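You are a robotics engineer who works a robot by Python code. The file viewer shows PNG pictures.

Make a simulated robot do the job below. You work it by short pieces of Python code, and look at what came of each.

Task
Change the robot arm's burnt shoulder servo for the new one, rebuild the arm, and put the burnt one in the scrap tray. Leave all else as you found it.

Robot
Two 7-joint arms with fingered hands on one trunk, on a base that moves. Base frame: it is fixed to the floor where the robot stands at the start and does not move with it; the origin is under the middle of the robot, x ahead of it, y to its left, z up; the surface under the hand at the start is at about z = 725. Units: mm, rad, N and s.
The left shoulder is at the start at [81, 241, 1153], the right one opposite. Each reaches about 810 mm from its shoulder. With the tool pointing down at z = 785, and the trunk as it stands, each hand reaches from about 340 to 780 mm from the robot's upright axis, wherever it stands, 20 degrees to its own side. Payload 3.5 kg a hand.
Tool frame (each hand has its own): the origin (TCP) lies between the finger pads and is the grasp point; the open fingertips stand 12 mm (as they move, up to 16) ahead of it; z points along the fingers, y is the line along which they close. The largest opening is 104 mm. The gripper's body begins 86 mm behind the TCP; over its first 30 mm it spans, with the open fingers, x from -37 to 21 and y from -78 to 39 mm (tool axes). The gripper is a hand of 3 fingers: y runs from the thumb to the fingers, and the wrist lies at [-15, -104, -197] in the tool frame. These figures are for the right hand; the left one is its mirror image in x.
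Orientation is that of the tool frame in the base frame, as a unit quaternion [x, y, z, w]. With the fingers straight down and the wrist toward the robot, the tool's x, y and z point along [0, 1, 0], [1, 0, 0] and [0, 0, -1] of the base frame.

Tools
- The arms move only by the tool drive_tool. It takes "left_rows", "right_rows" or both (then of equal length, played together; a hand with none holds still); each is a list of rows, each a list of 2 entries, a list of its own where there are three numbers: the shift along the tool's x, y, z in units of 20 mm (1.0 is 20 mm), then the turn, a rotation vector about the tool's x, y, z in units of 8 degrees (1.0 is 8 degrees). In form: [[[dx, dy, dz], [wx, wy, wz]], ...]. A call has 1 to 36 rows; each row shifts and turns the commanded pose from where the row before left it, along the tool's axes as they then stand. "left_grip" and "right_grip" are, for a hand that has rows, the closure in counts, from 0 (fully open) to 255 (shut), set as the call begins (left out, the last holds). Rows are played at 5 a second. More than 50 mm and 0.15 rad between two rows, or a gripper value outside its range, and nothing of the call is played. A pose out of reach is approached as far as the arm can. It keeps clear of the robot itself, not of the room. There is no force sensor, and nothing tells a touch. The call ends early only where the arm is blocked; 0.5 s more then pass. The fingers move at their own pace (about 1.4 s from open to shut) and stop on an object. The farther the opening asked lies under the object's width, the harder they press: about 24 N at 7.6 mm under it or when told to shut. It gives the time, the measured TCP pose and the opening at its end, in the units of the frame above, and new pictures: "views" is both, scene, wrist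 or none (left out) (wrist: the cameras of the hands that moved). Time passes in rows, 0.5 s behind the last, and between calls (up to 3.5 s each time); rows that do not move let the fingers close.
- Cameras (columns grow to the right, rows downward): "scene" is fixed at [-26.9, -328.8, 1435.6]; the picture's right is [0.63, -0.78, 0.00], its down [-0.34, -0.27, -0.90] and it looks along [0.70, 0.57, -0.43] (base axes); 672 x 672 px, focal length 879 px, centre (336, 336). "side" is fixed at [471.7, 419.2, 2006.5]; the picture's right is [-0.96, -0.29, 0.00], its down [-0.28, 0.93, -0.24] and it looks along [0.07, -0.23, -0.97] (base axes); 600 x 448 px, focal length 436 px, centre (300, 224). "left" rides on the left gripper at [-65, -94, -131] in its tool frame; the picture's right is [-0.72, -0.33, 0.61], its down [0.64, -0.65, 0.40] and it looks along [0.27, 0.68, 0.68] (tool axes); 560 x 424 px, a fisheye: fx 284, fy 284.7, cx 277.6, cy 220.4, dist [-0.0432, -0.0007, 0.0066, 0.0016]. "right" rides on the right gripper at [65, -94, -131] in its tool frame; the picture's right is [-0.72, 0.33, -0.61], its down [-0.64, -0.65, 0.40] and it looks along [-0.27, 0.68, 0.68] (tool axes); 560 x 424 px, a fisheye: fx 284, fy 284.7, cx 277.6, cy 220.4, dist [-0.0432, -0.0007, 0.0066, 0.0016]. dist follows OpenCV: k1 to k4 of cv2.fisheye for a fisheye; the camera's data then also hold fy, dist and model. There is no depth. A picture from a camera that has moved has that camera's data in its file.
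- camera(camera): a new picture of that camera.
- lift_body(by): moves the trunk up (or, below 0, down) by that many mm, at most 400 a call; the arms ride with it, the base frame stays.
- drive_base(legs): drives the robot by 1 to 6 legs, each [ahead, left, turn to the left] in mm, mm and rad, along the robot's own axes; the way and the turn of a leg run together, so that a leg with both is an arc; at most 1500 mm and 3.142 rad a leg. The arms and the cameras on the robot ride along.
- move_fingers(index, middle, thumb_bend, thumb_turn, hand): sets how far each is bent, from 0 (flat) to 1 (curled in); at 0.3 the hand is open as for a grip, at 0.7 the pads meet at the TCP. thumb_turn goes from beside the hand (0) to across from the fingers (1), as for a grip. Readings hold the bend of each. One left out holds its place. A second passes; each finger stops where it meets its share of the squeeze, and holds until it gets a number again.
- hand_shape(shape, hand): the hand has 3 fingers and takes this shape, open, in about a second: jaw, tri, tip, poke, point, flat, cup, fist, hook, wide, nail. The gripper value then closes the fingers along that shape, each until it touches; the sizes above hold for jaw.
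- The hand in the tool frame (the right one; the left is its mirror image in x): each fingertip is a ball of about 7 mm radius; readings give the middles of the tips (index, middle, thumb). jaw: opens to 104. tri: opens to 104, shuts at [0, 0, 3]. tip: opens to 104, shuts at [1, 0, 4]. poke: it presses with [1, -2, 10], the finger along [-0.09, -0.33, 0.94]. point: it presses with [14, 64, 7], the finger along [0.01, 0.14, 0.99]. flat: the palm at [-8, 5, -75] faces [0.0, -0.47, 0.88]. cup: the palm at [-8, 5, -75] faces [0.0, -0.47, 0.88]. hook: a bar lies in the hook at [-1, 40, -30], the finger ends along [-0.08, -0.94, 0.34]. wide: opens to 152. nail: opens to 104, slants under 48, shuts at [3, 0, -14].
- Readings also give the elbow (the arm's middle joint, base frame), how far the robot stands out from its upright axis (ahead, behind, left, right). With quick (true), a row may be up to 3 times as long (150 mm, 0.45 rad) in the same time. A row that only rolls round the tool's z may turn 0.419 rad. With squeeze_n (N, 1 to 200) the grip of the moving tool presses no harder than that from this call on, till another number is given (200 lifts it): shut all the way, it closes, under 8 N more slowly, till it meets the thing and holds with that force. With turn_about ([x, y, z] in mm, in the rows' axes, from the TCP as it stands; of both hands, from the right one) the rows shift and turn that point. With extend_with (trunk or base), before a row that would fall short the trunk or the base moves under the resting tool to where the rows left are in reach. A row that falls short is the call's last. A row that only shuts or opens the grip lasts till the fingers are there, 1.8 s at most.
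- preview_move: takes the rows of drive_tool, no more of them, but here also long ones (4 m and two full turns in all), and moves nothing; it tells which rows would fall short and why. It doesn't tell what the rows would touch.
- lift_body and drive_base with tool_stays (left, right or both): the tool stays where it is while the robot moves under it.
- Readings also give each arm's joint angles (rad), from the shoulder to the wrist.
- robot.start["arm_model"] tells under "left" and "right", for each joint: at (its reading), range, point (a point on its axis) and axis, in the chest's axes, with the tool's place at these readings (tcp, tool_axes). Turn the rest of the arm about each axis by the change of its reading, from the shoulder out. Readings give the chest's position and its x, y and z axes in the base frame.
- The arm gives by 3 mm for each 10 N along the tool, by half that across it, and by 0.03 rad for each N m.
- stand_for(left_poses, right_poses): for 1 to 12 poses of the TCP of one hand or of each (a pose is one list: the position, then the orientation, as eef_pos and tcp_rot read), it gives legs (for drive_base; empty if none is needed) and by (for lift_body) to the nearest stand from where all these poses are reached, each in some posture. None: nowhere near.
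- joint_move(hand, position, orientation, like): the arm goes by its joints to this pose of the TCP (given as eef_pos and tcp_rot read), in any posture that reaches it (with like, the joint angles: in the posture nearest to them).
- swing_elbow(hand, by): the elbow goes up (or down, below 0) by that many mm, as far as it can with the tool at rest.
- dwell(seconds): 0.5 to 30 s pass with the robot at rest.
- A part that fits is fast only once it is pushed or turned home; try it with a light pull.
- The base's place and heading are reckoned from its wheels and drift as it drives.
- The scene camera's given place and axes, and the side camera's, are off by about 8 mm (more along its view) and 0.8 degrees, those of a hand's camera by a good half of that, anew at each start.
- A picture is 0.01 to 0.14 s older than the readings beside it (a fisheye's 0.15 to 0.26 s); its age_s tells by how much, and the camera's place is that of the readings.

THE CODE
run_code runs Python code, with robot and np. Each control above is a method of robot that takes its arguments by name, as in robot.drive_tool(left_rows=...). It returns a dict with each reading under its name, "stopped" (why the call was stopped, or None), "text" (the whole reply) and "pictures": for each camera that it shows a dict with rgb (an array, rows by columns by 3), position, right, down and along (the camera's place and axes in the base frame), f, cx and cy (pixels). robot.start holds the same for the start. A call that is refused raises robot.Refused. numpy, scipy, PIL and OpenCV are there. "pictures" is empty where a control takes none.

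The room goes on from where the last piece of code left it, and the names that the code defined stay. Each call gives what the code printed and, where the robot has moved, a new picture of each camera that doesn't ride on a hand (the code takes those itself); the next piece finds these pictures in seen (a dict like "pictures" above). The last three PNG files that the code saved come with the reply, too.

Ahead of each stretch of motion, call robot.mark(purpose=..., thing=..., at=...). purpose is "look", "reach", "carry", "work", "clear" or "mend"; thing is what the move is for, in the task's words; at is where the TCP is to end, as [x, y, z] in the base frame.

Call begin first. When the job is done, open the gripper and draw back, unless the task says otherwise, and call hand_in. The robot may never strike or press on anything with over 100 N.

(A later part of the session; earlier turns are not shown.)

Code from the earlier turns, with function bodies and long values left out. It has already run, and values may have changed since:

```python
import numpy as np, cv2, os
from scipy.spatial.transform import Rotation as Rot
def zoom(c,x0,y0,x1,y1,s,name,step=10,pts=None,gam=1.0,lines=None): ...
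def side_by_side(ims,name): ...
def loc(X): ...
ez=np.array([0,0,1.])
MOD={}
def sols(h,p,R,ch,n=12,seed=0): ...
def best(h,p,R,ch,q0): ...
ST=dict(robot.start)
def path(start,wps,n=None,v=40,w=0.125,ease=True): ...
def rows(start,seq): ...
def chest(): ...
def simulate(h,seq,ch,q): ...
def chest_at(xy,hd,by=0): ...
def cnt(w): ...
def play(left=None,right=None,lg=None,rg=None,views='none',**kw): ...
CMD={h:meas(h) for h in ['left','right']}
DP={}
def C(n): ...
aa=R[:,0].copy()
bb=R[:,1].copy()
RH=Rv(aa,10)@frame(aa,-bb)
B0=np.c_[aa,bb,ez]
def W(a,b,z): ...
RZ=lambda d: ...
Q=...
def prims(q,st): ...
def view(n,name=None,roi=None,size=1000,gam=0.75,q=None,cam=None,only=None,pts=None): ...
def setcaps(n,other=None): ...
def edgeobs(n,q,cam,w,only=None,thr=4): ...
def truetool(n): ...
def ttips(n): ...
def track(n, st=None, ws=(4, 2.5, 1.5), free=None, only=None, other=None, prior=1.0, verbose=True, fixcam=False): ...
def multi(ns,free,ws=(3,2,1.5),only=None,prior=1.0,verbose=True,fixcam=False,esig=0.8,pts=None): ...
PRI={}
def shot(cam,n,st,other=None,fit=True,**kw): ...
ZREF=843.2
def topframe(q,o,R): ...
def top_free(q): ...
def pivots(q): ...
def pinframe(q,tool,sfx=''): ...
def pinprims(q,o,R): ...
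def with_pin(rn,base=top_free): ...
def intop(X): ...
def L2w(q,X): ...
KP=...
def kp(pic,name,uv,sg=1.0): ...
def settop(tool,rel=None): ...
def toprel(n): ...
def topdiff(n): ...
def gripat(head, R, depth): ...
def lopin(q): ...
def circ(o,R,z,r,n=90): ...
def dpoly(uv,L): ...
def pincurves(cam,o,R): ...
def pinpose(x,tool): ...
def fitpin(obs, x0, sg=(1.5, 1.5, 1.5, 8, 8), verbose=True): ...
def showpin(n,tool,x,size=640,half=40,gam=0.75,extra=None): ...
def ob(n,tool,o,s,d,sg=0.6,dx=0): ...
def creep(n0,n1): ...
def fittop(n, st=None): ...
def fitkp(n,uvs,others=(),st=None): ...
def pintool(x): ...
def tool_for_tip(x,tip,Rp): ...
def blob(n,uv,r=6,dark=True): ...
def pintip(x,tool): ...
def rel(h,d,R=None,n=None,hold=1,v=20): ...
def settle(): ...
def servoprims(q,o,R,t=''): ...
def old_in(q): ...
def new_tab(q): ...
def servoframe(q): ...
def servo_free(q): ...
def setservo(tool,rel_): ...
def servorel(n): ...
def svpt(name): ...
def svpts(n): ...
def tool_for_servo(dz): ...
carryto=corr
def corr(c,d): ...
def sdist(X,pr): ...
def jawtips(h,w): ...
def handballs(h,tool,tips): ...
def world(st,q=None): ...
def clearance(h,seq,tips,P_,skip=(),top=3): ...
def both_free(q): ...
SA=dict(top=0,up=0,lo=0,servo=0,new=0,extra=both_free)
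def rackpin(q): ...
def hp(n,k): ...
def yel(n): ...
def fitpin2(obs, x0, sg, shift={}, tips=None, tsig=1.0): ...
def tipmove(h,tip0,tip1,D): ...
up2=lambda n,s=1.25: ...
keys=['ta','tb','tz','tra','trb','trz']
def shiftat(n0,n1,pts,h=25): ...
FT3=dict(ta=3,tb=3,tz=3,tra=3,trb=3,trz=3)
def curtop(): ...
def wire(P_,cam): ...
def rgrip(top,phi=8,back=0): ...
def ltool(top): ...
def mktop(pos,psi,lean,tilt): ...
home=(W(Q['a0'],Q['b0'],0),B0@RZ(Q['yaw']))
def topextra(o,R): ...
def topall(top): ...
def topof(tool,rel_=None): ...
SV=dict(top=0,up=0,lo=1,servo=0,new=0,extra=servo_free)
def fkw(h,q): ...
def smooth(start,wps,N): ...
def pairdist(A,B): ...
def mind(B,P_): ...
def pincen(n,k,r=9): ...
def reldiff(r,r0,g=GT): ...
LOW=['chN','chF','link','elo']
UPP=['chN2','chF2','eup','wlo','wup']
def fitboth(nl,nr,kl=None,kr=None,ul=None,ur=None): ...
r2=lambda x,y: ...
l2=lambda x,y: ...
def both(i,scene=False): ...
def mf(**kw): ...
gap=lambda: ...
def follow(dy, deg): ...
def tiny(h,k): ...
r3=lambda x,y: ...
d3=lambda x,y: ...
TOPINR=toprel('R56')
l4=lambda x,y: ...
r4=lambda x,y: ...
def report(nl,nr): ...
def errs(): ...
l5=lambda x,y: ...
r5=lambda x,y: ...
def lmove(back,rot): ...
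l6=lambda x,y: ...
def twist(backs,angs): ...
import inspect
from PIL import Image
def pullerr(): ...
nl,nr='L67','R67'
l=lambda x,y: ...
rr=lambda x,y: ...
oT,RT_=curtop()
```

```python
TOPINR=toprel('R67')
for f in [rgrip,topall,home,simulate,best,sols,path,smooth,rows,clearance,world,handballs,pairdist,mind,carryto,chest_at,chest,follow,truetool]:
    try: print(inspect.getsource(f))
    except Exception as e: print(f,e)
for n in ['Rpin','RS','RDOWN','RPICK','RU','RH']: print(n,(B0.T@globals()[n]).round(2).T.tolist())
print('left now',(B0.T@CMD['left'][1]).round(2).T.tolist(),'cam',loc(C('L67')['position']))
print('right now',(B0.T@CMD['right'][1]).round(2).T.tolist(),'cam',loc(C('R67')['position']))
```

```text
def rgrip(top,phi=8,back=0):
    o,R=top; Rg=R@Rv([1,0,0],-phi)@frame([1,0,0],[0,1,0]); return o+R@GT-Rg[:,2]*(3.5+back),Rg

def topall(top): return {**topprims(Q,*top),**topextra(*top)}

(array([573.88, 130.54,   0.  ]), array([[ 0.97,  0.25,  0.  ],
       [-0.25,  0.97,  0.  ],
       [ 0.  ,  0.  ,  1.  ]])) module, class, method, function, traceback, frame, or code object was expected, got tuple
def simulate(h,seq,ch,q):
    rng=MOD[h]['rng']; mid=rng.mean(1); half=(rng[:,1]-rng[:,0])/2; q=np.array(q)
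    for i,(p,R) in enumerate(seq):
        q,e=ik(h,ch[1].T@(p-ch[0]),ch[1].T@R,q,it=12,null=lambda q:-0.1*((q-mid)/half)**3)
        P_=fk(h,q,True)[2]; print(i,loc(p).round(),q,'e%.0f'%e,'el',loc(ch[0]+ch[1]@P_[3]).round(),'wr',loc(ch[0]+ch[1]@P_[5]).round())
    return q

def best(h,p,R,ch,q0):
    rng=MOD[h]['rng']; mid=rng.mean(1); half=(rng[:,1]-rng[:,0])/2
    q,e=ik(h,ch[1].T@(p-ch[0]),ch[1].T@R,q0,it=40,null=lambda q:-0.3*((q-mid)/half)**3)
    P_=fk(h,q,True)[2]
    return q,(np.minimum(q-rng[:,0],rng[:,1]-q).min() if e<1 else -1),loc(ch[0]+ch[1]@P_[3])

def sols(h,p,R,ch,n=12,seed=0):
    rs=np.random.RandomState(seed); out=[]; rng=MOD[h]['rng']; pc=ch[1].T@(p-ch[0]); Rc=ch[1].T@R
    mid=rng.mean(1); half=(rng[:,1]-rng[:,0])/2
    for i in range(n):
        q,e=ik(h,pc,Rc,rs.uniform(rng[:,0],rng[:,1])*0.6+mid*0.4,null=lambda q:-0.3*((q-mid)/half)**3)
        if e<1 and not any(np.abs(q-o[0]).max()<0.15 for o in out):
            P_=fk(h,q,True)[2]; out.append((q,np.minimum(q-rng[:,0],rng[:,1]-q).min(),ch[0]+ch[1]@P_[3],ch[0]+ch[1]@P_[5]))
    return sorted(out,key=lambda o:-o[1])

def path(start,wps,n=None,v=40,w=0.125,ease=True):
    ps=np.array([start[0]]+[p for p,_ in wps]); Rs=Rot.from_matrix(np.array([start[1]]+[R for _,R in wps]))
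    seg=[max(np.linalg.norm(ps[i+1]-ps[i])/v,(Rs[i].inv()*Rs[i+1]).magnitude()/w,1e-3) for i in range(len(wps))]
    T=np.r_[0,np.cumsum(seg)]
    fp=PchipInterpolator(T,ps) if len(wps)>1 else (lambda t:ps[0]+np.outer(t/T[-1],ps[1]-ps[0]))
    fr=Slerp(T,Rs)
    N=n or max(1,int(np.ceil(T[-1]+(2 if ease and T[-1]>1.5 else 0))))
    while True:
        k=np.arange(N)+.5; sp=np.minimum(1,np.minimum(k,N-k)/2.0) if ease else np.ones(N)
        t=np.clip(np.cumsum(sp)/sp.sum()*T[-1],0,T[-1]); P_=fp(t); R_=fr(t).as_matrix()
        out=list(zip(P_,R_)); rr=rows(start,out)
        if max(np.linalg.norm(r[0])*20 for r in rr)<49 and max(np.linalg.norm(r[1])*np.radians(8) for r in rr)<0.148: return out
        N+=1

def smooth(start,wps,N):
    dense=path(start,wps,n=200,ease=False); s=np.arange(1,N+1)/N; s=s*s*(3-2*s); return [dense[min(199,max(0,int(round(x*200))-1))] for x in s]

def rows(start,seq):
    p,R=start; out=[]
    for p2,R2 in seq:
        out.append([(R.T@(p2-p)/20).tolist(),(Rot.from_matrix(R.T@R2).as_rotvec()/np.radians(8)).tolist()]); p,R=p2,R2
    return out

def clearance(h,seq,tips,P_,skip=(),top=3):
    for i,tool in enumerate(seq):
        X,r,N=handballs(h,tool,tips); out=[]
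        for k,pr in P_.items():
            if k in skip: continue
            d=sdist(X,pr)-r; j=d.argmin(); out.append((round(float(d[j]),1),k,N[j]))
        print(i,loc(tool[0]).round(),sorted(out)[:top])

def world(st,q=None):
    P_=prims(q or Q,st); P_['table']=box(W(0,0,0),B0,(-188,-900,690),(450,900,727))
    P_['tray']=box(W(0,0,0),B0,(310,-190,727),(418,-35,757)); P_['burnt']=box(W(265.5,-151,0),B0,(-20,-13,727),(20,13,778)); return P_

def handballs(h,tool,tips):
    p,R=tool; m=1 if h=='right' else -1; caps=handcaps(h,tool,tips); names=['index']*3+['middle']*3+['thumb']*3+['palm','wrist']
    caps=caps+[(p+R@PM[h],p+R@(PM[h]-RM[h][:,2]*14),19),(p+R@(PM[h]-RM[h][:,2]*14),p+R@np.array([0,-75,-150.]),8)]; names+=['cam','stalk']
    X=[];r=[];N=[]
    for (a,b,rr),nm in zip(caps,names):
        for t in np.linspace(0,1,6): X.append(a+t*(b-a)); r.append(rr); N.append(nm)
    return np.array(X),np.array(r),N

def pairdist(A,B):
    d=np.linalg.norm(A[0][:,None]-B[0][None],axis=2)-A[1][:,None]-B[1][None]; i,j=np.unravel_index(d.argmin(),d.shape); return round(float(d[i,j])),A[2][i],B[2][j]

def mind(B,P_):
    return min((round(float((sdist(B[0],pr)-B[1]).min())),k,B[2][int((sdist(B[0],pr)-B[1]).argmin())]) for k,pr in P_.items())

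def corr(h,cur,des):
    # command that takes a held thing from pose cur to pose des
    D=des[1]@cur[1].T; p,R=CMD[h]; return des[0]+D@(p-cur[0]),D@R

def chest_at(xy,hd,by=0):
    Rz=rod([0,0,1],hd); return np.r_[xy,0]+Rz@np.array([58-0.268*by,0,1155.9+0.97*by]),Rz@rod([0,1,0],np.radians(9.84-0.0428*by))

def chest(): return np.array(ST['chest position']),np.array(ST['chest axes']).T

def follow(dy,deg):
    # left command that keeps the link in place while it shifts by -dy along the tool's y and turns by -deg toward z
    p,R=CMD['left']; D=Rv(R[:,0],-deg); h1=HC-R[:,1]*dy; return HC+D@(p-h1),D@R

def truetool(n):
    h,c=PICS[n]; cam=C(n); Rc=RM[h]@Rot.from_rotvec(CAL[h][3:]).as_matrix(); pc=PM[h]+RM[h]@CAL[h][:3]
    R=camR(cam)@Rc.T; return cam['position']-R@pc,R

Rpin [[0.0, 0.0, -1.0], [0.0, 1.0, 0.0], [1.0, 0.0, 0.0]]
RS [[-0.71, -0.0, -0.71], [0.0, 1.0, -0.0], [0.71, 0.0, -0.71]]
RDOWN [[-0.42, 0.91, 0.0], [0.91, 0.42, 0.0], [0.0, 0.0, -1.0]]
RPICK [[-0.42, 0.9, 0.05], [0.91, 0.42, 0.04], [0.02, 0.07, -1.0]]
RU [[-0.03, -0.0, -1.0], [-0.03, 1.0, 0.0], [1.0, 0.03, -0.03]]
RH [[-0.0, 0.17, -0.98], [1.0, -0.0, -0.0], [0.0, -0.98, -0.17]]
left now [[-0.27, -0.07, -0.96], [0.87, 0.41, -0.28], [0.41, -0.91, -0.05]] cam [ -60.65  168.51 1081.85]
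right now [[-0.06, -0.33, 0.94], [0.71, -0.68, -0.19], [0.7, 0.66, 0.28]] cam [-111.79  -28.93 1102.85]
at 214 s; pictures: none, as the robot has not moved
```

```python
def rtool(top,rel_=None):
    rel_=rel_ or TOPINR; R=top[1]@rel_[1].T; return top[0]-R@rel_[0],R
def hometop(dz=0,da=0,db=0): return home[0]+ez*dz+aa*da+bb*db,home[1]
T_=rtool(hometop(45)); print('right tool hover',loc(T_[0]).round(1),(B0.T@T_[1]).round(2).T.tolist())
print('ranges',MOD['right']['rng'].round(2).tolist(),MOD['left']['rng'].round(2).tolist())
ch=chest(); print(loc(ch[0]))
seq=path(CMD['right'],[T_,rtool(hometop(0))])
simulate('right',seq,ch,ST['right_joint angles'])
for s in sols('right',*rtool(hometop(0)),ch): print(s[0].round(2),round(s[1],2),loc(s[2]).round(),loc(s[3]).round())
r=robot.preview_move(right_rows=rows(CMD['right'],seq)); print(r['text'])
```

```text
right tool hover [ -15.1   51.7 1010.6] [[0.07, 0.46, 0.89], [0.91, 0.33, -0.24], [-0.4, 0.82, -0.4]]
ranges [[-1.15, 2.97], [-0.4, 2.57], [-2.57, 2.57], [0.03, 2.51], [-2.86, 2.86], [-2.01, 2.01], [-3.0, 3.0]] [[-1.15, 2.97], [-0.4, 2.57], [-2.57, 2.57], [0.03, 2.51], [-2.86, 2.86], [-2.01, 2.01], [-3.0, 3.0]]
[-374.87  133.55 1286.2 ]
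0 [  55.   19. 1065.] [ 0.72  0.99 -1.73  2.24 -1.12 -1.62 -2.5 ] e0 el [-129. -295. 1130.] wr [-155.  -40. 1018.]
1 [  47.   23. 1065.] [ 0.67  1.05 -1.69  2.27 -1.15 -1.51 -2.53] e0 el [-140. -309. 1137.] wr [-159.  -54. 1023.]
2 [  36.   28. 1064.] [ 0.64  1.12 -1.66  2.31 -1.17 -1.37 -2.55] e0 el [-151. -325. 1151.] wr [-161.  -72. 1031.]
3 [  27.   33. 1062.] [ 0.62  1.2  -1.63  2.34 -1.19 -1.23 -2.56] e0 el [-160. -339. 1167.] wr [-160.  -89. 1040.]
4 [  18.   37. 1060.] [ 0.61  1.27 -1.6   2.36 -1.2  -1.08 -2.56] e0 el [-168. -350. 1183.] wr [-155. -105. 1048.]
5 [  10.   40. 1057.] [ 0.61  1.33 -1.57  2.37 -1.21 -0.93 -2.56] e0 el [-174. -358. 1199.] wr [-147. -119. 1057.]
6 [   3.   43. 1053.] [ 0.61  1.38 -1.53  2.37 -1.22 -0.77 -2.54] e0 el [-179. -365. 1213.] wr [-137. -131. 1066.]
7 [  -2.   46. 1048.] [ 0.62  1.42 -1.48  2.36 -1.23 -0.61 -2.52] e0 el [-183. -369. 1224.] wr [-124. -140. 1074.]
8 [  -7.   48. 1042.] [ 0.63  1.45 -1.43  2.34 -1.26 -0.45 -2.49] e0 el [-185. -371. 1232.] wr [-108. -148. 1082.]
9 [ -11.   50. 1036.] [ 0.65  1.46 -1.38  2.3  -1.33 -0.28 -2.42] e0 el [-184. -372. 1235.] wr [ -91. -152. 1089.]
10 [ -13.   51. 1028.] [ 0.64  1.45 -1.31  2.26 -1.6  -0.12 -2.16] e0 el [-182. -371. 1234.] wr [ -71. -155. 1094.]
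11 [ -15.   51. 1019.] [ 1.32  1.42 -1.98  2.2  -2.37 -0.1  -1.36] e0 el [-159. -363. 1251.] wr [ -50. -155. 1098.]
12 [ -15.   52. 1008.] [ 1.69  1.33 -2.36  2.14 -2.62 -0.16 -1.08] e0 el [-133. -350. 1269.] wr [ -32. -152. 1098.]
13 [-15.  52. 977.] [ 1.45  1.29 -2.19  2.07 -2.51 -0.19 -1.25] e0 el [-127. -344. 1248.] wr [ -32. -152. 1067.]
14 [-15.  52. 966.] [ 1.39  1.27 -2.16  2.04 -2.46 -0.2  -1.31] e0 el [-124. -341. 1241.] wr [ -32. -152. 1056.]
[-0.14  0.92 -0.22  2.04  1.65 -0.67  0.51] 0.48 [-248. -326. 1096.] [ -32. -152. 1056.]
[-0.18  0.73 -0.06  2.04  1.54 -0.88  0.51] 0.48 [-273. -295. 1059.] [ -32. -152. 1056.]
[ 1.24  1.3  -1.98  2.04  0.42  0.18  2.07] 0.48 [-134. -345. 1232.] [ -32. -152. 1056.]
[ 1.43  1.26 -2.21  2.04 -2.39 -0.21 -1.37] 0.36 [-122. -339. 1244.] [ -32. -152. 1056.]
[-0.11  0.99 -0.29  2.04 -1.44  0.6  -2.65] 0.35 [-238. -334. 1109.] [ -32. -152. 1056.]
every row is in reach
right fingertips at the last pose, as now bent (base frame): [[582.0, 188.0, 967.0], [581.0, 181.0, 952.0], [555.0, 182.0, 967.0]]
at 214 s; pictures: scene, side
```

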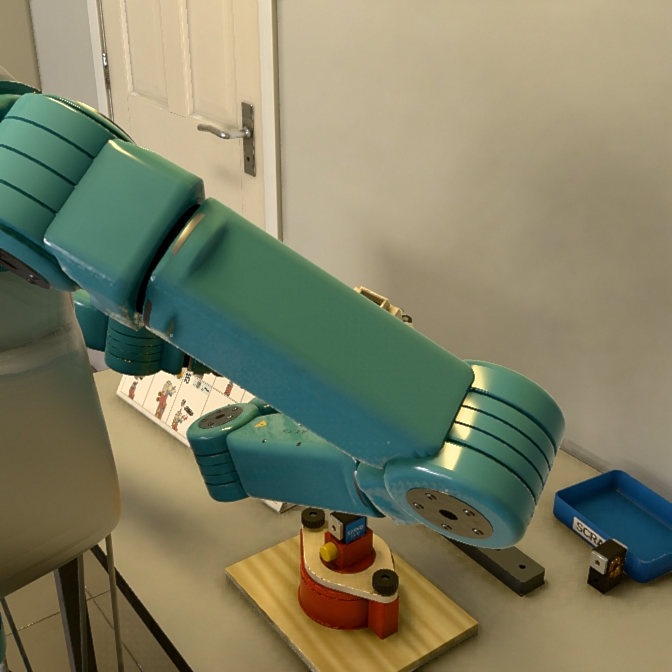

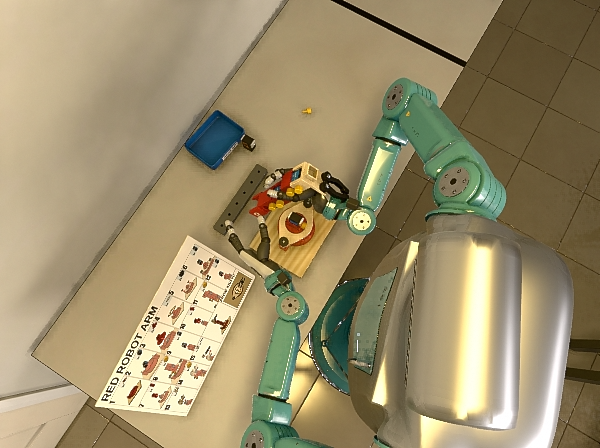

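```python
print(ST['right_gripper_width'],ST['right_fingertips'])
T_=rtool(hometop(55))
N=16
sr=smooth(CMD['right'],[T_],N)
LV=(W(-5,85,880),RH)
sl_=smooth(CMD['left'],[(W(22,112,950),Rot.from_matrix(np.array([CMD['left'][1],RH])).mean().as_matrix()),LV],N)
Wd=world(SV)
for i,(a_,b_) in enumerate(zip(sl_,sr)):
    top=topof(b_,TOPINR); Lb=handballs('left',a_,jawtips('left',80) if i>2 else ST['left_fingertips']); Rb=handballs('right',b_,ST['right_fingertips'])
    print(i,loc(a_[0]).round(),'fork',loc(top[0]+top[1]@[0,0,829]).round(),'L-top',mind(Lb,topall(top)),'L-R',pairdist(Lb,Rb),'L-world',mind(Lb,Wd))
simulate('left',sl_[1::2],chest(),ST['left_joint angles'])
print([round(max(np.linalg.norm(r[1])*np.radians(8) for r in rows(CMD[h],s)),3) for h,s in (('left',sl_),('right',sr))])
```

```text
13.8 [[6.4, 11.2, 3.0], [-11.0, 13.5, 3.9], [-0.7, -14.5, 2.6]]
0 [ 50.  86. 990.] fork [ 92.  48. 926.] L-top (25, 'elo', 'thumb') L-R (65, 'thumb', 'thumb') L-world (151, 'sv', 'thumb')
1 [ 48.  90. 988.] fork [ 87.  48. 923.] L-top (29, 'elo', 'thumb') L-R (67, 'thumb', 'thumb') L-world (151, 'sv', 'thumb')
2 [ 45.  94. 985.] fork [ 81.  46. 920.] L-top (35, 'elo', 'thumb') L-R (70, 'thumb', 'thumb') L-world (151, 'sv', 'thumb')
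3 [ 42. 100. 981.] fork [ 73.  44. 916.] L-top (39, 'elo', 'thumb') L-R (71, 'thumb', 'thumb') L-world (145, 'sv', 'thumb')
4 [ 37. 105. 975.] fork [ 63.  41. 911.] L-top (45, 'elo', 'thumb') L-R (78, 'thumb', 'thumb') L-world (142, 'sv', 'thumb')
5 [ 32. 109. 968.] fork [ 53.  37. 906.] L-top (53, 'elo', 'thumb') L-R (83, 'thumb', 'thumb') L-world (138, 'sv', 'thumb')
6 [ 27. 112. 960.] fork [ 43.  33. 901.] L-top (60, 'elo', 'thumb') L-R (88, 'thumb', 'thumb') L-world (132, 'sv', 'thumb')
7 [ 22. 112. 950.] fork [ 34.  28. 897.] L-top (62, 'chN', 'thumb') L-R (93, 'thumb', 'thumb') L-world (125, 'sv', 'thumb')
8 [ 17. 110. 939.] fork [ 26.  23. 893.] L-top (63, 'chN', 'thumb') L-R (98, 'thumb', 'thumb') L-world (117, 'sv', 'thumb')
9 [ 12. 107. 928.] fork [ 18.  17. 890.] L-top (63, 'chN', 'thumb') L-R (102, 'thumb', 'middle') L-world (108, 'sv', 'thumb')
10 [  8. 103. 916.] fork [ 13.  13. 888.] L-top (64, 'chN', 'thumb') L-R (105, 'index', 'middle') L-world (97, 'nutA', 'middle')
11 [  3.  99. 905.] fork [  8.   9. 886.] L-top (64, 'chN', 'thumb') L-R (108, 'index', 'middle') L-world (85, 'nutA', 'middle')
12 [ -0.  94. 895.] fork [  5.   5. 885.] L-top (64, 'chN', 'thumb') L-R (110, 'index', 'middle') L-world (73, 'nutA', 'middle')
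13 [ -3.  90. 888.] fork [  3.   3. 885.] L-top (62, 'chF', 'index') L-R (112, 'index', 'middle') L-world (65, 'nutA', 'middle')
14 [ -4.  86. 882.] fork [  1.   2. 884.] L-top (58, 'chF', 'index') L-R (113, 'index', 'middle') L-world (59, 'nutA', 'middle')
15 [ -5.  85. 880.] fork [  1.   1. 884.] L-top (57, 'chF', 'index') L-R (113, 'index', 'middle') L-world (57, 'nutA', 'middle')
0 [ 48.  90. 988.] [ 0.82  0.29 -1.59  1.72  2.49  0.69  0.13] e0 el [-236.  480. 1066.] wr [-126.  229. 1011.]
1 [ 42. 100. 981.] [ 0.8   0.34 -1.58  1.71  2.42  0.61  0.15] e0 el [-245.  492. 1065.] wr [-126.  246. 1002.]
2 [ 32. 109. 968.] [ 0.77  0.39 -1.55  1.69  2.29  0.48  0.2 ] e0 el [-257.  502. 1062.] wr [-125.  267.  987.]
3 [ 22. 112. 950.] [ 0.7   0.4  -1.49  1.62  2.07  0.33  0.29] e0 el [-272.  503. 1053.] wr [-122.  282.  968.]
4 [ 12. 107. 928.] [ 0.55  0.36 -1.3   1.53  1.52  0.12  0.63] e0 el [-299.  485. 1029.] wr [-118.  288.  946.]
5 [  3.  99. 905.] [ 0.69  0.34 -1.53  1.42  1.18  0.26  1.05] e0 el [-269.  486. 1046.] wr [-114.  288.  923.]
6 [ -3.  90. 888.] [ 0.74  0.3  -1.64  1.32  1.07  0.34  1.19] e0 el [-255.  476. 1051.] wr [-111.  284.  906.]
7 [ -5.  85. 880.] [ 0.74  0.28 -1.66  1.28  1.    0.37  1.24] e0 el [-252.  470. 1050.] wr [-109.  282.  899.]
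[np.float64(0.052), np.float64(0.135)]
at 214 s; pictures: none, as the robot has not moved
```

```python
T_=rtool(hometop(55))
N=20
sr=smooth(CMD['right'],[T_],N)
sl_=smooth(CMD['left'],[(W(22,112,950),Rot.from_matrix(np.array([CMD['left'][1],RH])).mean().as_matrix()),LV],N)
robot.mark(purpose='carry',thing="robot arm's upper part",at=list(map(float,T_[0])))
r=play(left=sl_,right=sr,lg=cnt(80),rg=cnt(4),squeeze_n=20)
nl,nr=both(68)
Image.fromarray(np.hstack([C(nl)['rgb'],C(nr)['rgb']])).resize((1680,636),Image.LANCZOS).save('a.png')
```

```text
t 218.5 stopped None
left loc [ -4.21  82.71 881.5 ] err(loc) [ 0.79 -2.29  1.5 ] rot err deg [-0.16  0.1   0.37] w 77.8 tips [[-6.1, 47.5, 3.3], [11.1, 46.9, 4.2], [-0.3, -47.1, 2.7]] q [0.822, 0.258, -1.785, 1.274, 1.211, 0.435, 1.136] el [-240.  470. 1060.]
right loc [ -15.57   49.43 1020.5 ] err(loc) [-0.45 -2.25 -0.07] rot err deg [ 0.14 -0.16  0.34] w 11.7 tips [[4.6, 7.0, 1.8], [-11.1, 8.8, 2.3], [-2.0, -5.1, -1.1]] q [1.84, 1.337, -2.484, 2.166, -2.691, -0.169, -0.981] el [-139. -352. 1280.]
L68 tool(cam) [ -4.06  83.61 878.98] minus cmd [ 0.94 -1.39 -1.02] rot [-0.07  0.21  0.38] minus reading [ 0.15  0.9  -2.52]
R68 tool(cam) [ -16.7    49.51 1020.54] minus cmd [-1.58 -2.17 -0.03] rot [ 0.32 -0.07  0.35] minus reading [-1.13  0.08  0.04]
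at 218 s; pictures: scene, side, a.png
```

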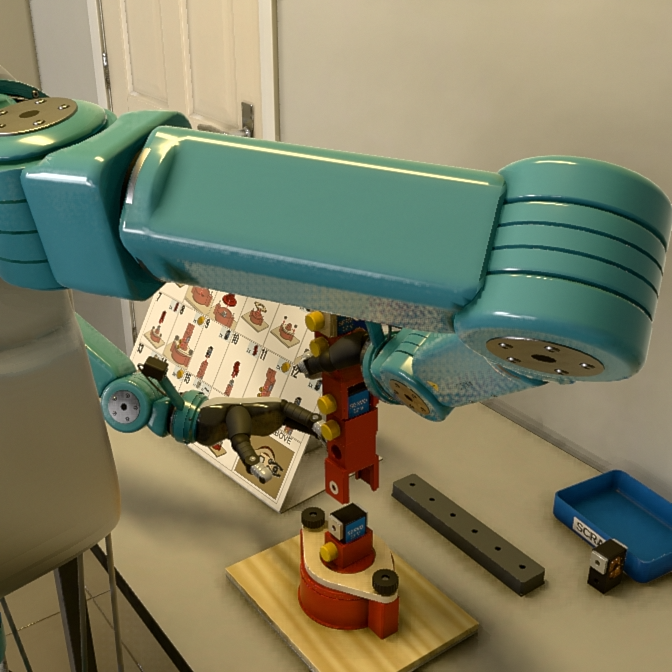

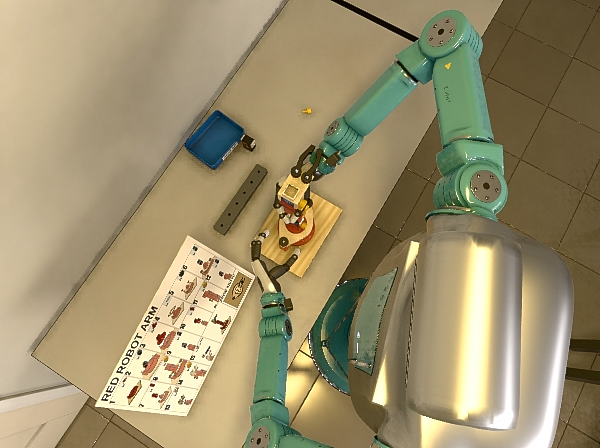

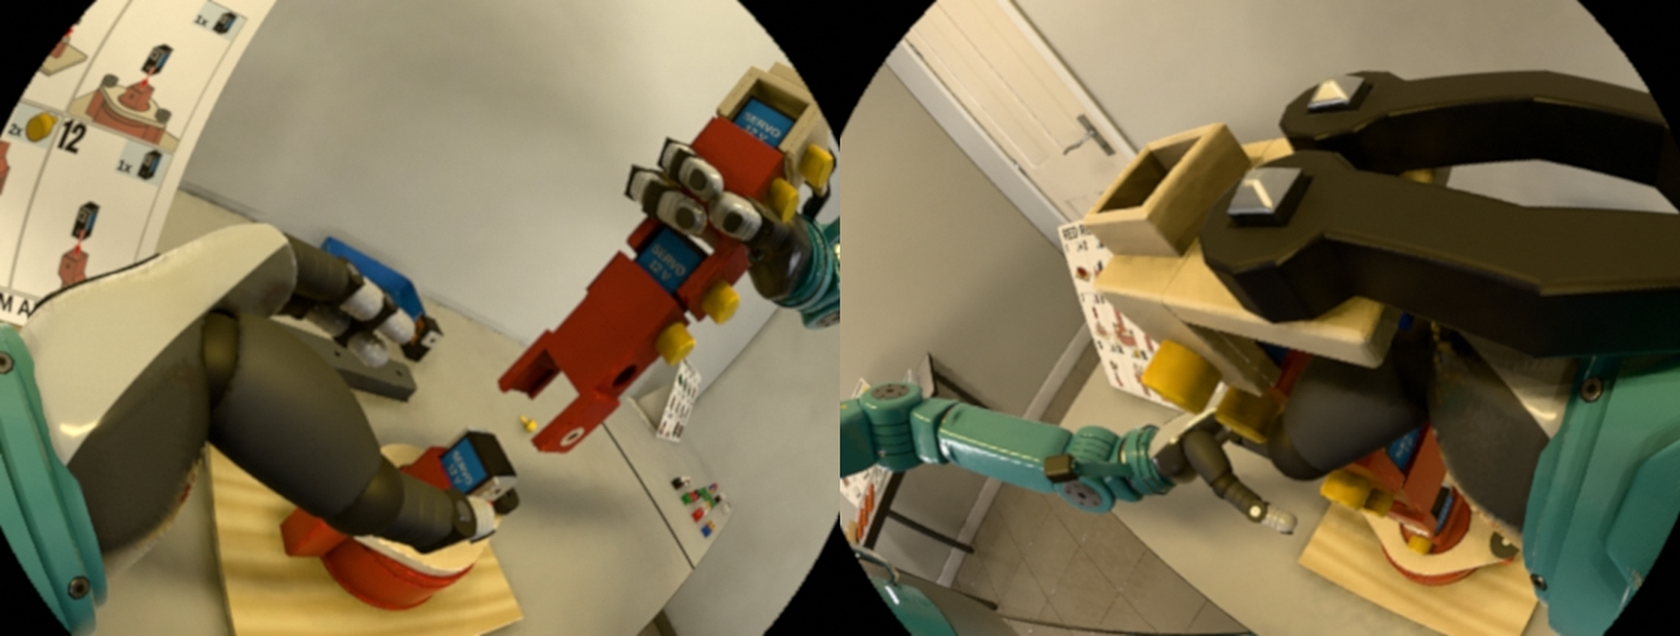

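```python
shot('scene','S68',SA,other=['L68','R68'],fit=False)
settop(truetool('R68'),TOPINR)
print({k:round(float(Q[k]),1) for k in keys}); print(FT3, LOW, UPP)
view('L68','a.png',roi=(250,60,560,400),size=1100)
view('S68','b.png',roi=(280,300,420,600),size=1200)
view('R68','c.png',roi=(300,260,460,410),size=900)
```

```text
{'ta': -0.7, 'tb': -1.4, 'tz': 54.7, 'tra': 0.3, 'trb': 0.0, 'trz': 0.3}
{'ta': 3, 'tb': 3, 'tz': 3, 'tra': 3, 'trb': 3, 'trz': 3} ['chN', 'chF', 'link', 'elo'] ['chN2', 'chF2', 'eup', 'wlo', 'wup']
at 218 s; pictures: a.png, b.png, c.png
```

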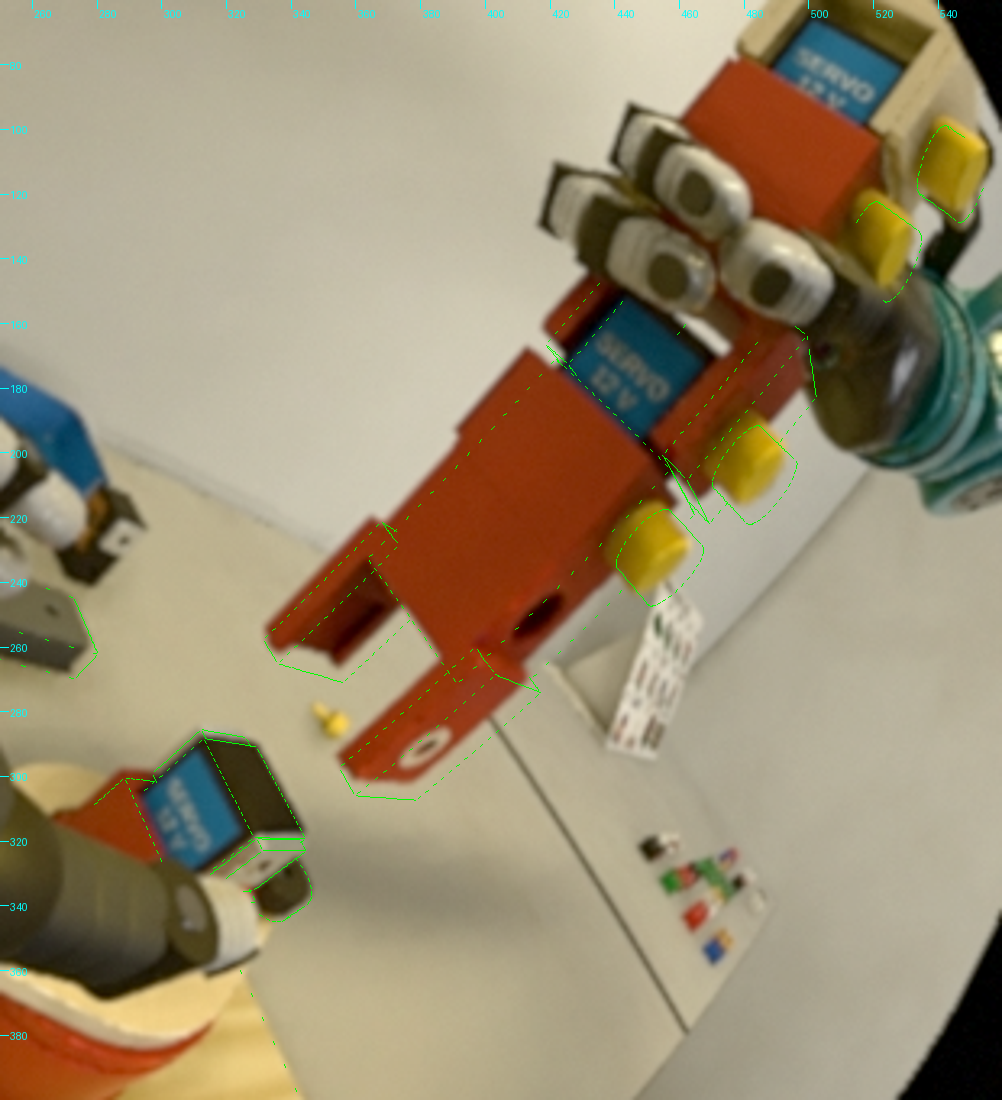

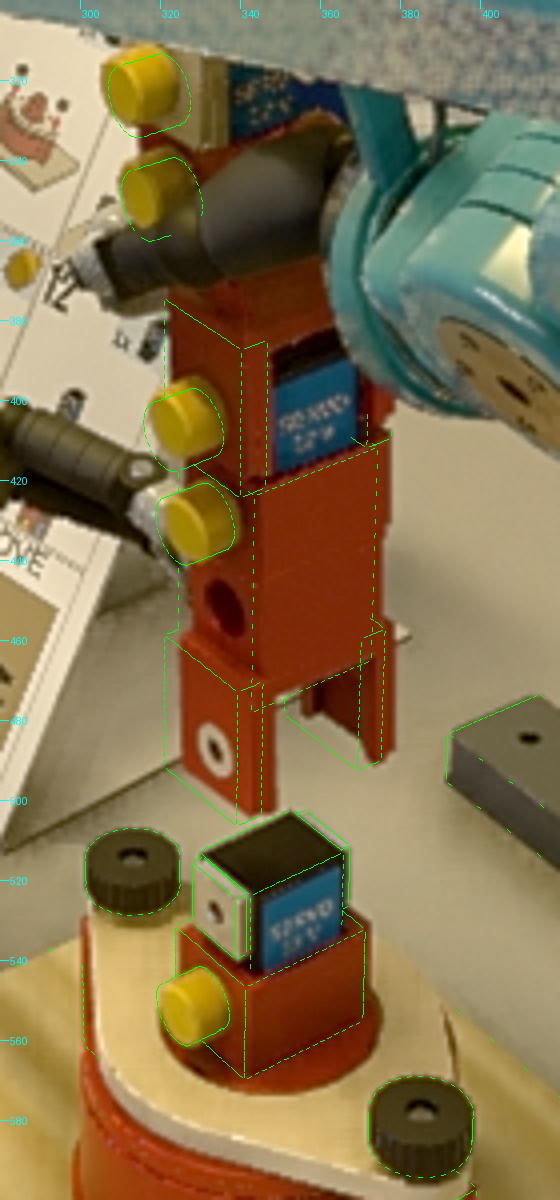

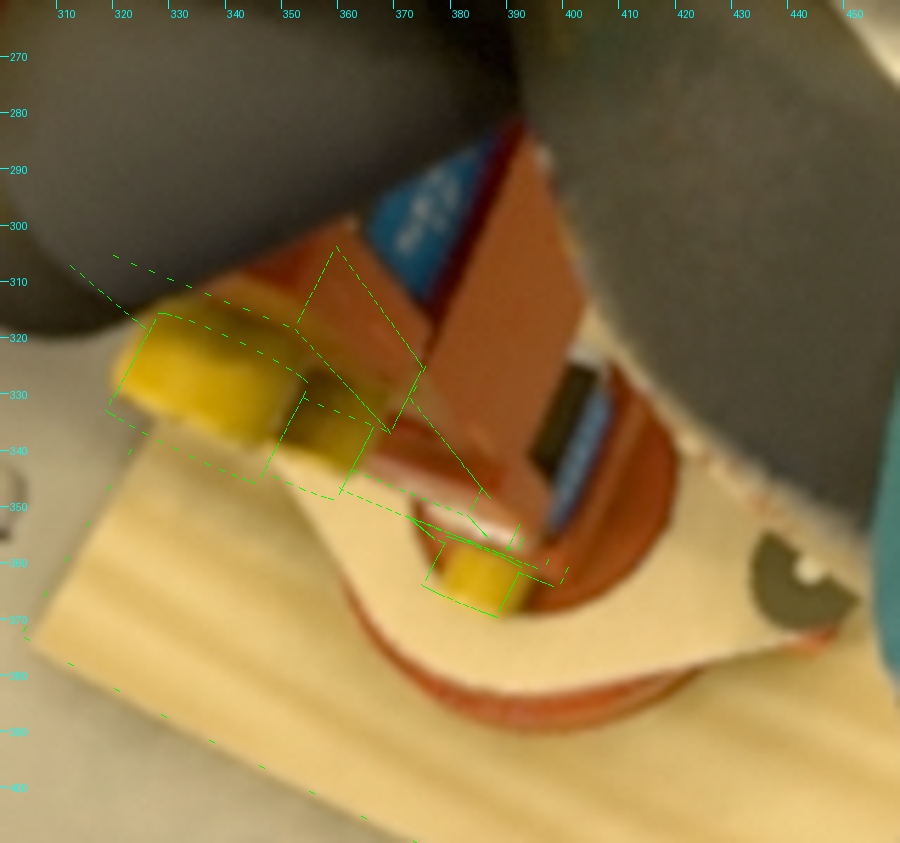

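```python
print(list(prims(Q,SA).keys()))
STAT=[k for k in prims(Q,SA) if k not in LOW+UPP and not k.startswith('rack')]
print(STAT)
l=lambda x,y:(250+x/3.235,60+y/3.235); s_=lambda x,y:(280+x/4,300+y/4)
fitkp('L68',{'ring':l(427,747),'nbL':l(350,780),'nbR':l(413,782),'fbL':l(267,633),'elo':l(660,553)},others=[kp('S68','ring',s_(215,749)),kp('S68','nbR',s_(255,817)),kp('S68','elo',s_(186,520)),kp('S68','fbR',s_(397,755))])
print({k:round(float(Q[k]),1) for k in keys})
multi(['L68','S68','R68'],FT3,ws=(3,2,1.5),only=STAT+LOW)
view('L68','a.png',roi=(270,150,500,370),size=1100)
view('S68','b.png',roi=(295,390,405,590),size=1200)
view('R68','c.png',roi=(300,260,460,410),size=900)
```

```text
['board', '_hous', '_plate', 'postA', 'nutA', 'postB', 'nutB', 'sock', 'lo', 'rack', 'sv', 'hn', 'hf', 'chN', 'chF', 'chN2', 'chF2', 'link', '_link2', '_servo2', 'elo', 'eup', 'wlo', 'wup']
['board', '_hous', '_plate', 'postA', 'nutA', 'postB', 'nutB', 'sock', 'lo', 'sv', 'hn', 'hf', '_link2', '_servo2']
kp res [-0.2 -0.2  0.2  0.2  1.3  0.8 -1.7 -0.9  0.4  0.5  0.5 -0.6 -0.4  0.6 -0.  -0.6  0.6  0.3]
{'ta': 3.6, 'tb': -3.2, 'tz': 55.3, 'tra': -3.0, 'trb': 0.4, 'trz': -0.8}
L68 TCP [ -5.69  85.33 880.12] -cmd [-0.69  0.33  0.12] rot-cmd(loc) [-0.29  0.07  0.32] dp [-0.59  0.07 -2.67] sd [0.38 0.3  0.27] n 420
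R68 TCP [ -16.31   49.86 1021.38] -cmd [-1.19 -1.82  0.81] rot-cmd(loc) [ 0.43 -0.05  0.3 ] dp [-0.32 -0.48 -0.27] sd [0.51 0.46 0.73] n 118
{'ta': '3.00±0.10', 'tb': '-2.48±0.16', 'tz': '54.52±0.14', 'tra': '-1.75±0.15', 'trb': '-0.57±0.09', 'trz': '1.15±0.21'} median res 0.33 px
at 218 s; pictures: a.png, b.png, c.png
```

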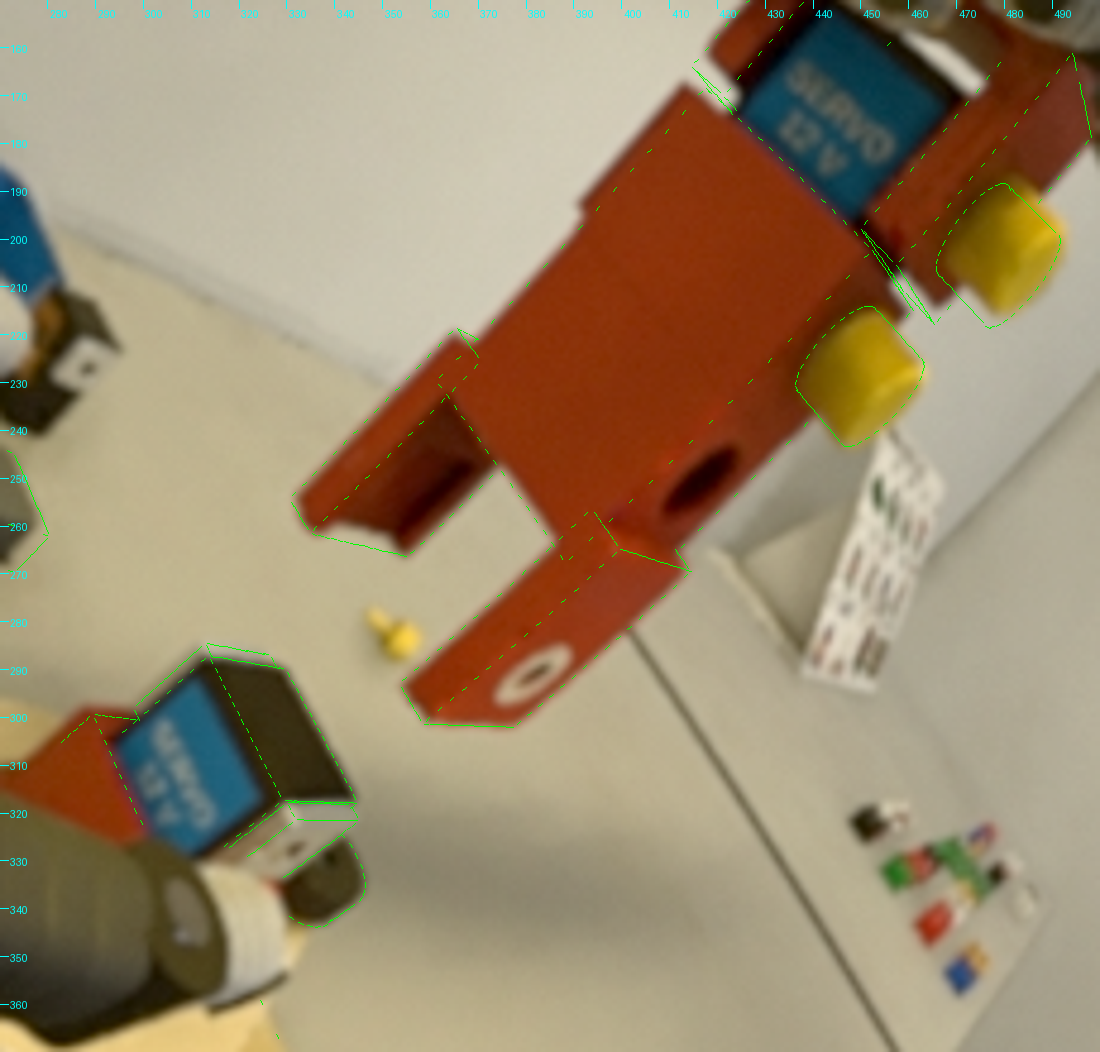

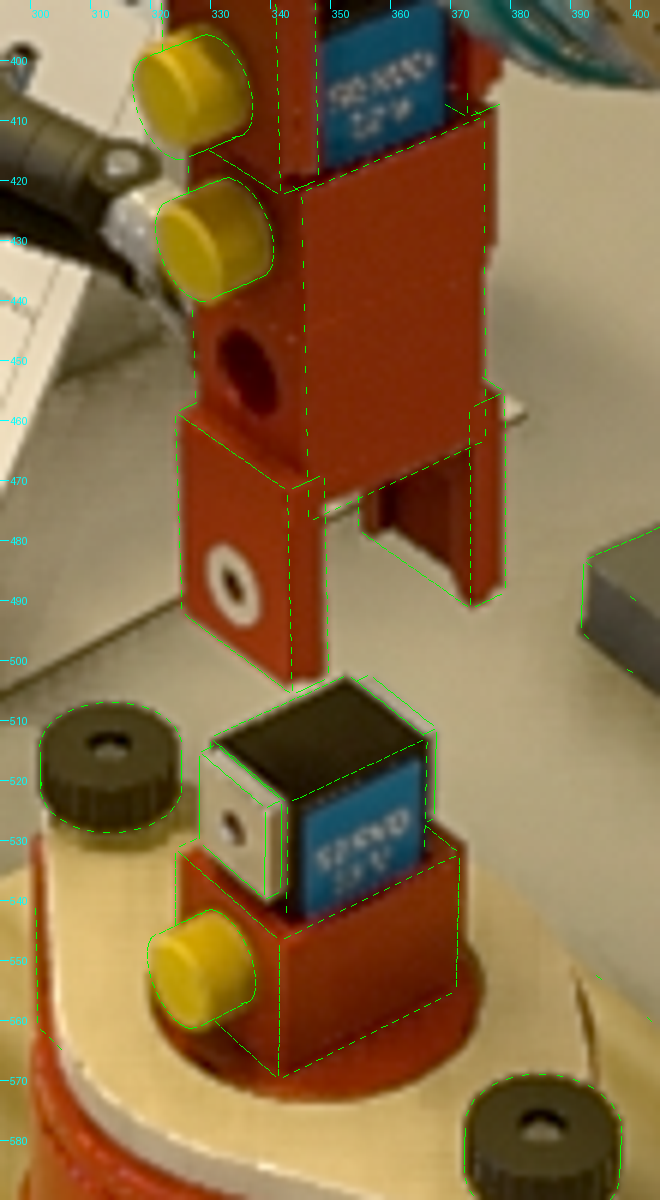

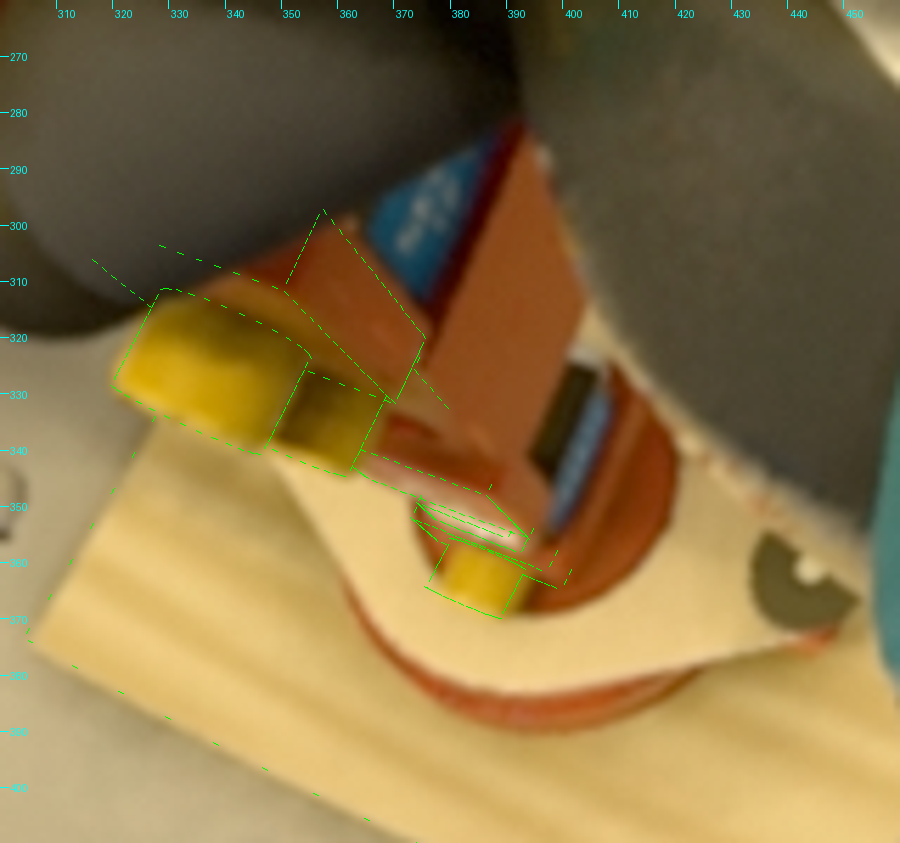

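```python
print(ZREF,{k:round(float(v),2) for k,v in Q.items()})
cur=curtop(); tgt=carryto('right',cur,hometop(29))
r=play(right=smooth(CMD['right'],[tgt],6)); 
def meas3(i,only=None,ws=(2.5,1.5),show=True):
    nl,nr,ns='L%d'%i,'R%d'%i,'S%d'%i
    shot('left',nl,SA,fit=False); shot('right',nr,SA,other=[nl],fit=False); setcaps(nl,[nr]); shot('scene',ns,SA,other=[nl,nr],fit=False)
    return nl,nr,ns
TOPINR=toprel('R68')
nl,nr,ns=meas3(69)
DP[nl]=DP['L68'].copy(); DP[nr]=PRI[nr].copy()
settop(truetool(nr),TOPINR); print({k:round(float(Q[k]),1) for k in keys})
multi([nl,ns,nr],FT3,ws=(3,2,1.5),only=STAT+LOW)
view(nl,'a.png',roi=(280,220,420,350),size=1100)
view(ns,'b.png',roi=(305,450,395,575),size=1100)
```

```text
843.2 {'a0': 0.64, 'b0': 1.19, 'yaw': 0.01, 'sa': 20.48, 'sb': 15.94, 'fa': 24.11, 'fb': 15.84, 'la': 19.66, 'zp': 796.56, 'zs': 828.19, 'zf': 829.24, 'zt': 871.2, 'zw': 863.08, 'wa': 16.09, 'zlo': 813.94, 'zup': 843.05, 'zel': 914.21, 'r': 8.9, 'hl': 11.4, 'ba': -0.13, 'bb': 0.03, 'byaw': -0.37, 'bha': 89.96, 'bhb': 120.06, 'zb': 739.02, 'bt': 12.13, 'hr': 47.0, 'zh': 787.62, 'nb': 66.2, 'nr': 13.64, 'nz0': 800.78, 'nz1': 810.78, 'pa': 10.26, 'pb': 77.94, 'ra': 190.16, 'rb': 8.52, 'ryaw': -1.32, 'rha': 19.93, 'rhb': 119.44, 'rz': 746.53, 'wb': 14.13, 'zwl': 1000.08, 'zwu': 1029.09, 'de': 99.9, 'va': 401.09, 'vb': 97.64, 'vyaw': 3.89, 'vha': 15.99, 'vhb': 11.6, 'vh': 50.4, 'ta': 3.0, 'tb': -2.48, 'tz': 54.52, 'tra': -1.75, 'trb': -0.57, 'trz': 1.15, 'px': -2.24, 'py': 0.9, 'pz': 0.12, 'prx': 1.77, 'pry': -1.82, 'pl': 15.5, 'pr': 2.6, 'out': 7.71, 'dro': 16.53, 'dyw': -0.56, 'ea': 15.71, 'eb': 11.65, 'eh': 50.52, 'ez0': 803.19, 'hw': 9.85, 'ht': 3.6, 'hz0': 29.73, 'hz1': 49.98, 'oa': -0.46, 'ob': -0.26, 'oyaw': -0.87, 'sa_': 0.0, 'sb_': 0.0, 'sz_': 0.0, 'sra':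 0.0, 'srb': 0.0, 'srz': 0.0, 'ka': 189.92, 'kb': -49.8, 'kz': 746.54}
t 220.1 stopped None
right loc [-16.13  49.18 997.2 ] err(loc) [-0.27 -1.55  0.42] rot err deg [ 0.03 -0.09  0.18] w 11.6 tips [[4.6, 7.0, 1.8], [-11.1, 8.8, 2.3], [-2.0, -5.1, -1.1]] q [1.52, 1.337, -2.232, 2.107, -2.552, -0.199, -1.171] el [-138. -353. 1257.]
L69 tool(cam) [ -3.98  83.78 878.83] minus cmd [ 1.02 -1.22 -1.17] rot [-0.05  0.21  0.39] minus reading [ 0.16  0.95 -2.67]
R69 tool(cam) [-15.87  49.2  997.11] minus cmd [-0.02 -1.53  0.33] rot [ 0.2  -0.15  0.05] minus reading [ 0.26  0.02 -0.09]
{'ta': 0.9, 'tb': -0.2, 'tz': 28.8, 'tra': -0.2, 'trb': -0.0, 'trz': -0.2}
L69 TCP [ -5.84  84.97 880.15] -cmd [-0.84 -0.03  0.15] rot-cmd(loc) [-0.23  0.12  0.34] dp [ 0.1   0.13 -2.55] sd [0.38 0.31 0.28] n 410
R69 TCP [-16.13  50.16 996.34] -cmd [-0.27 -0.57 -0.45] rot-cmd(loc) [ 0.15 -0.16  0.05] dp [-0.7   0.54  1.05] sd [0.47 0.44 0.7 ] n 137
{'ta': '0.90±0.10', 'tb': '-0.45±0.16', 'tz': '29.05±0.14', 'tra': '-0.08±0.14', 'trb': '-0.14±0.09', 'trz': '0.01±0.20'} median res 0.30 px
at 220 s; pictures: scene, side, a.png, b.png
```

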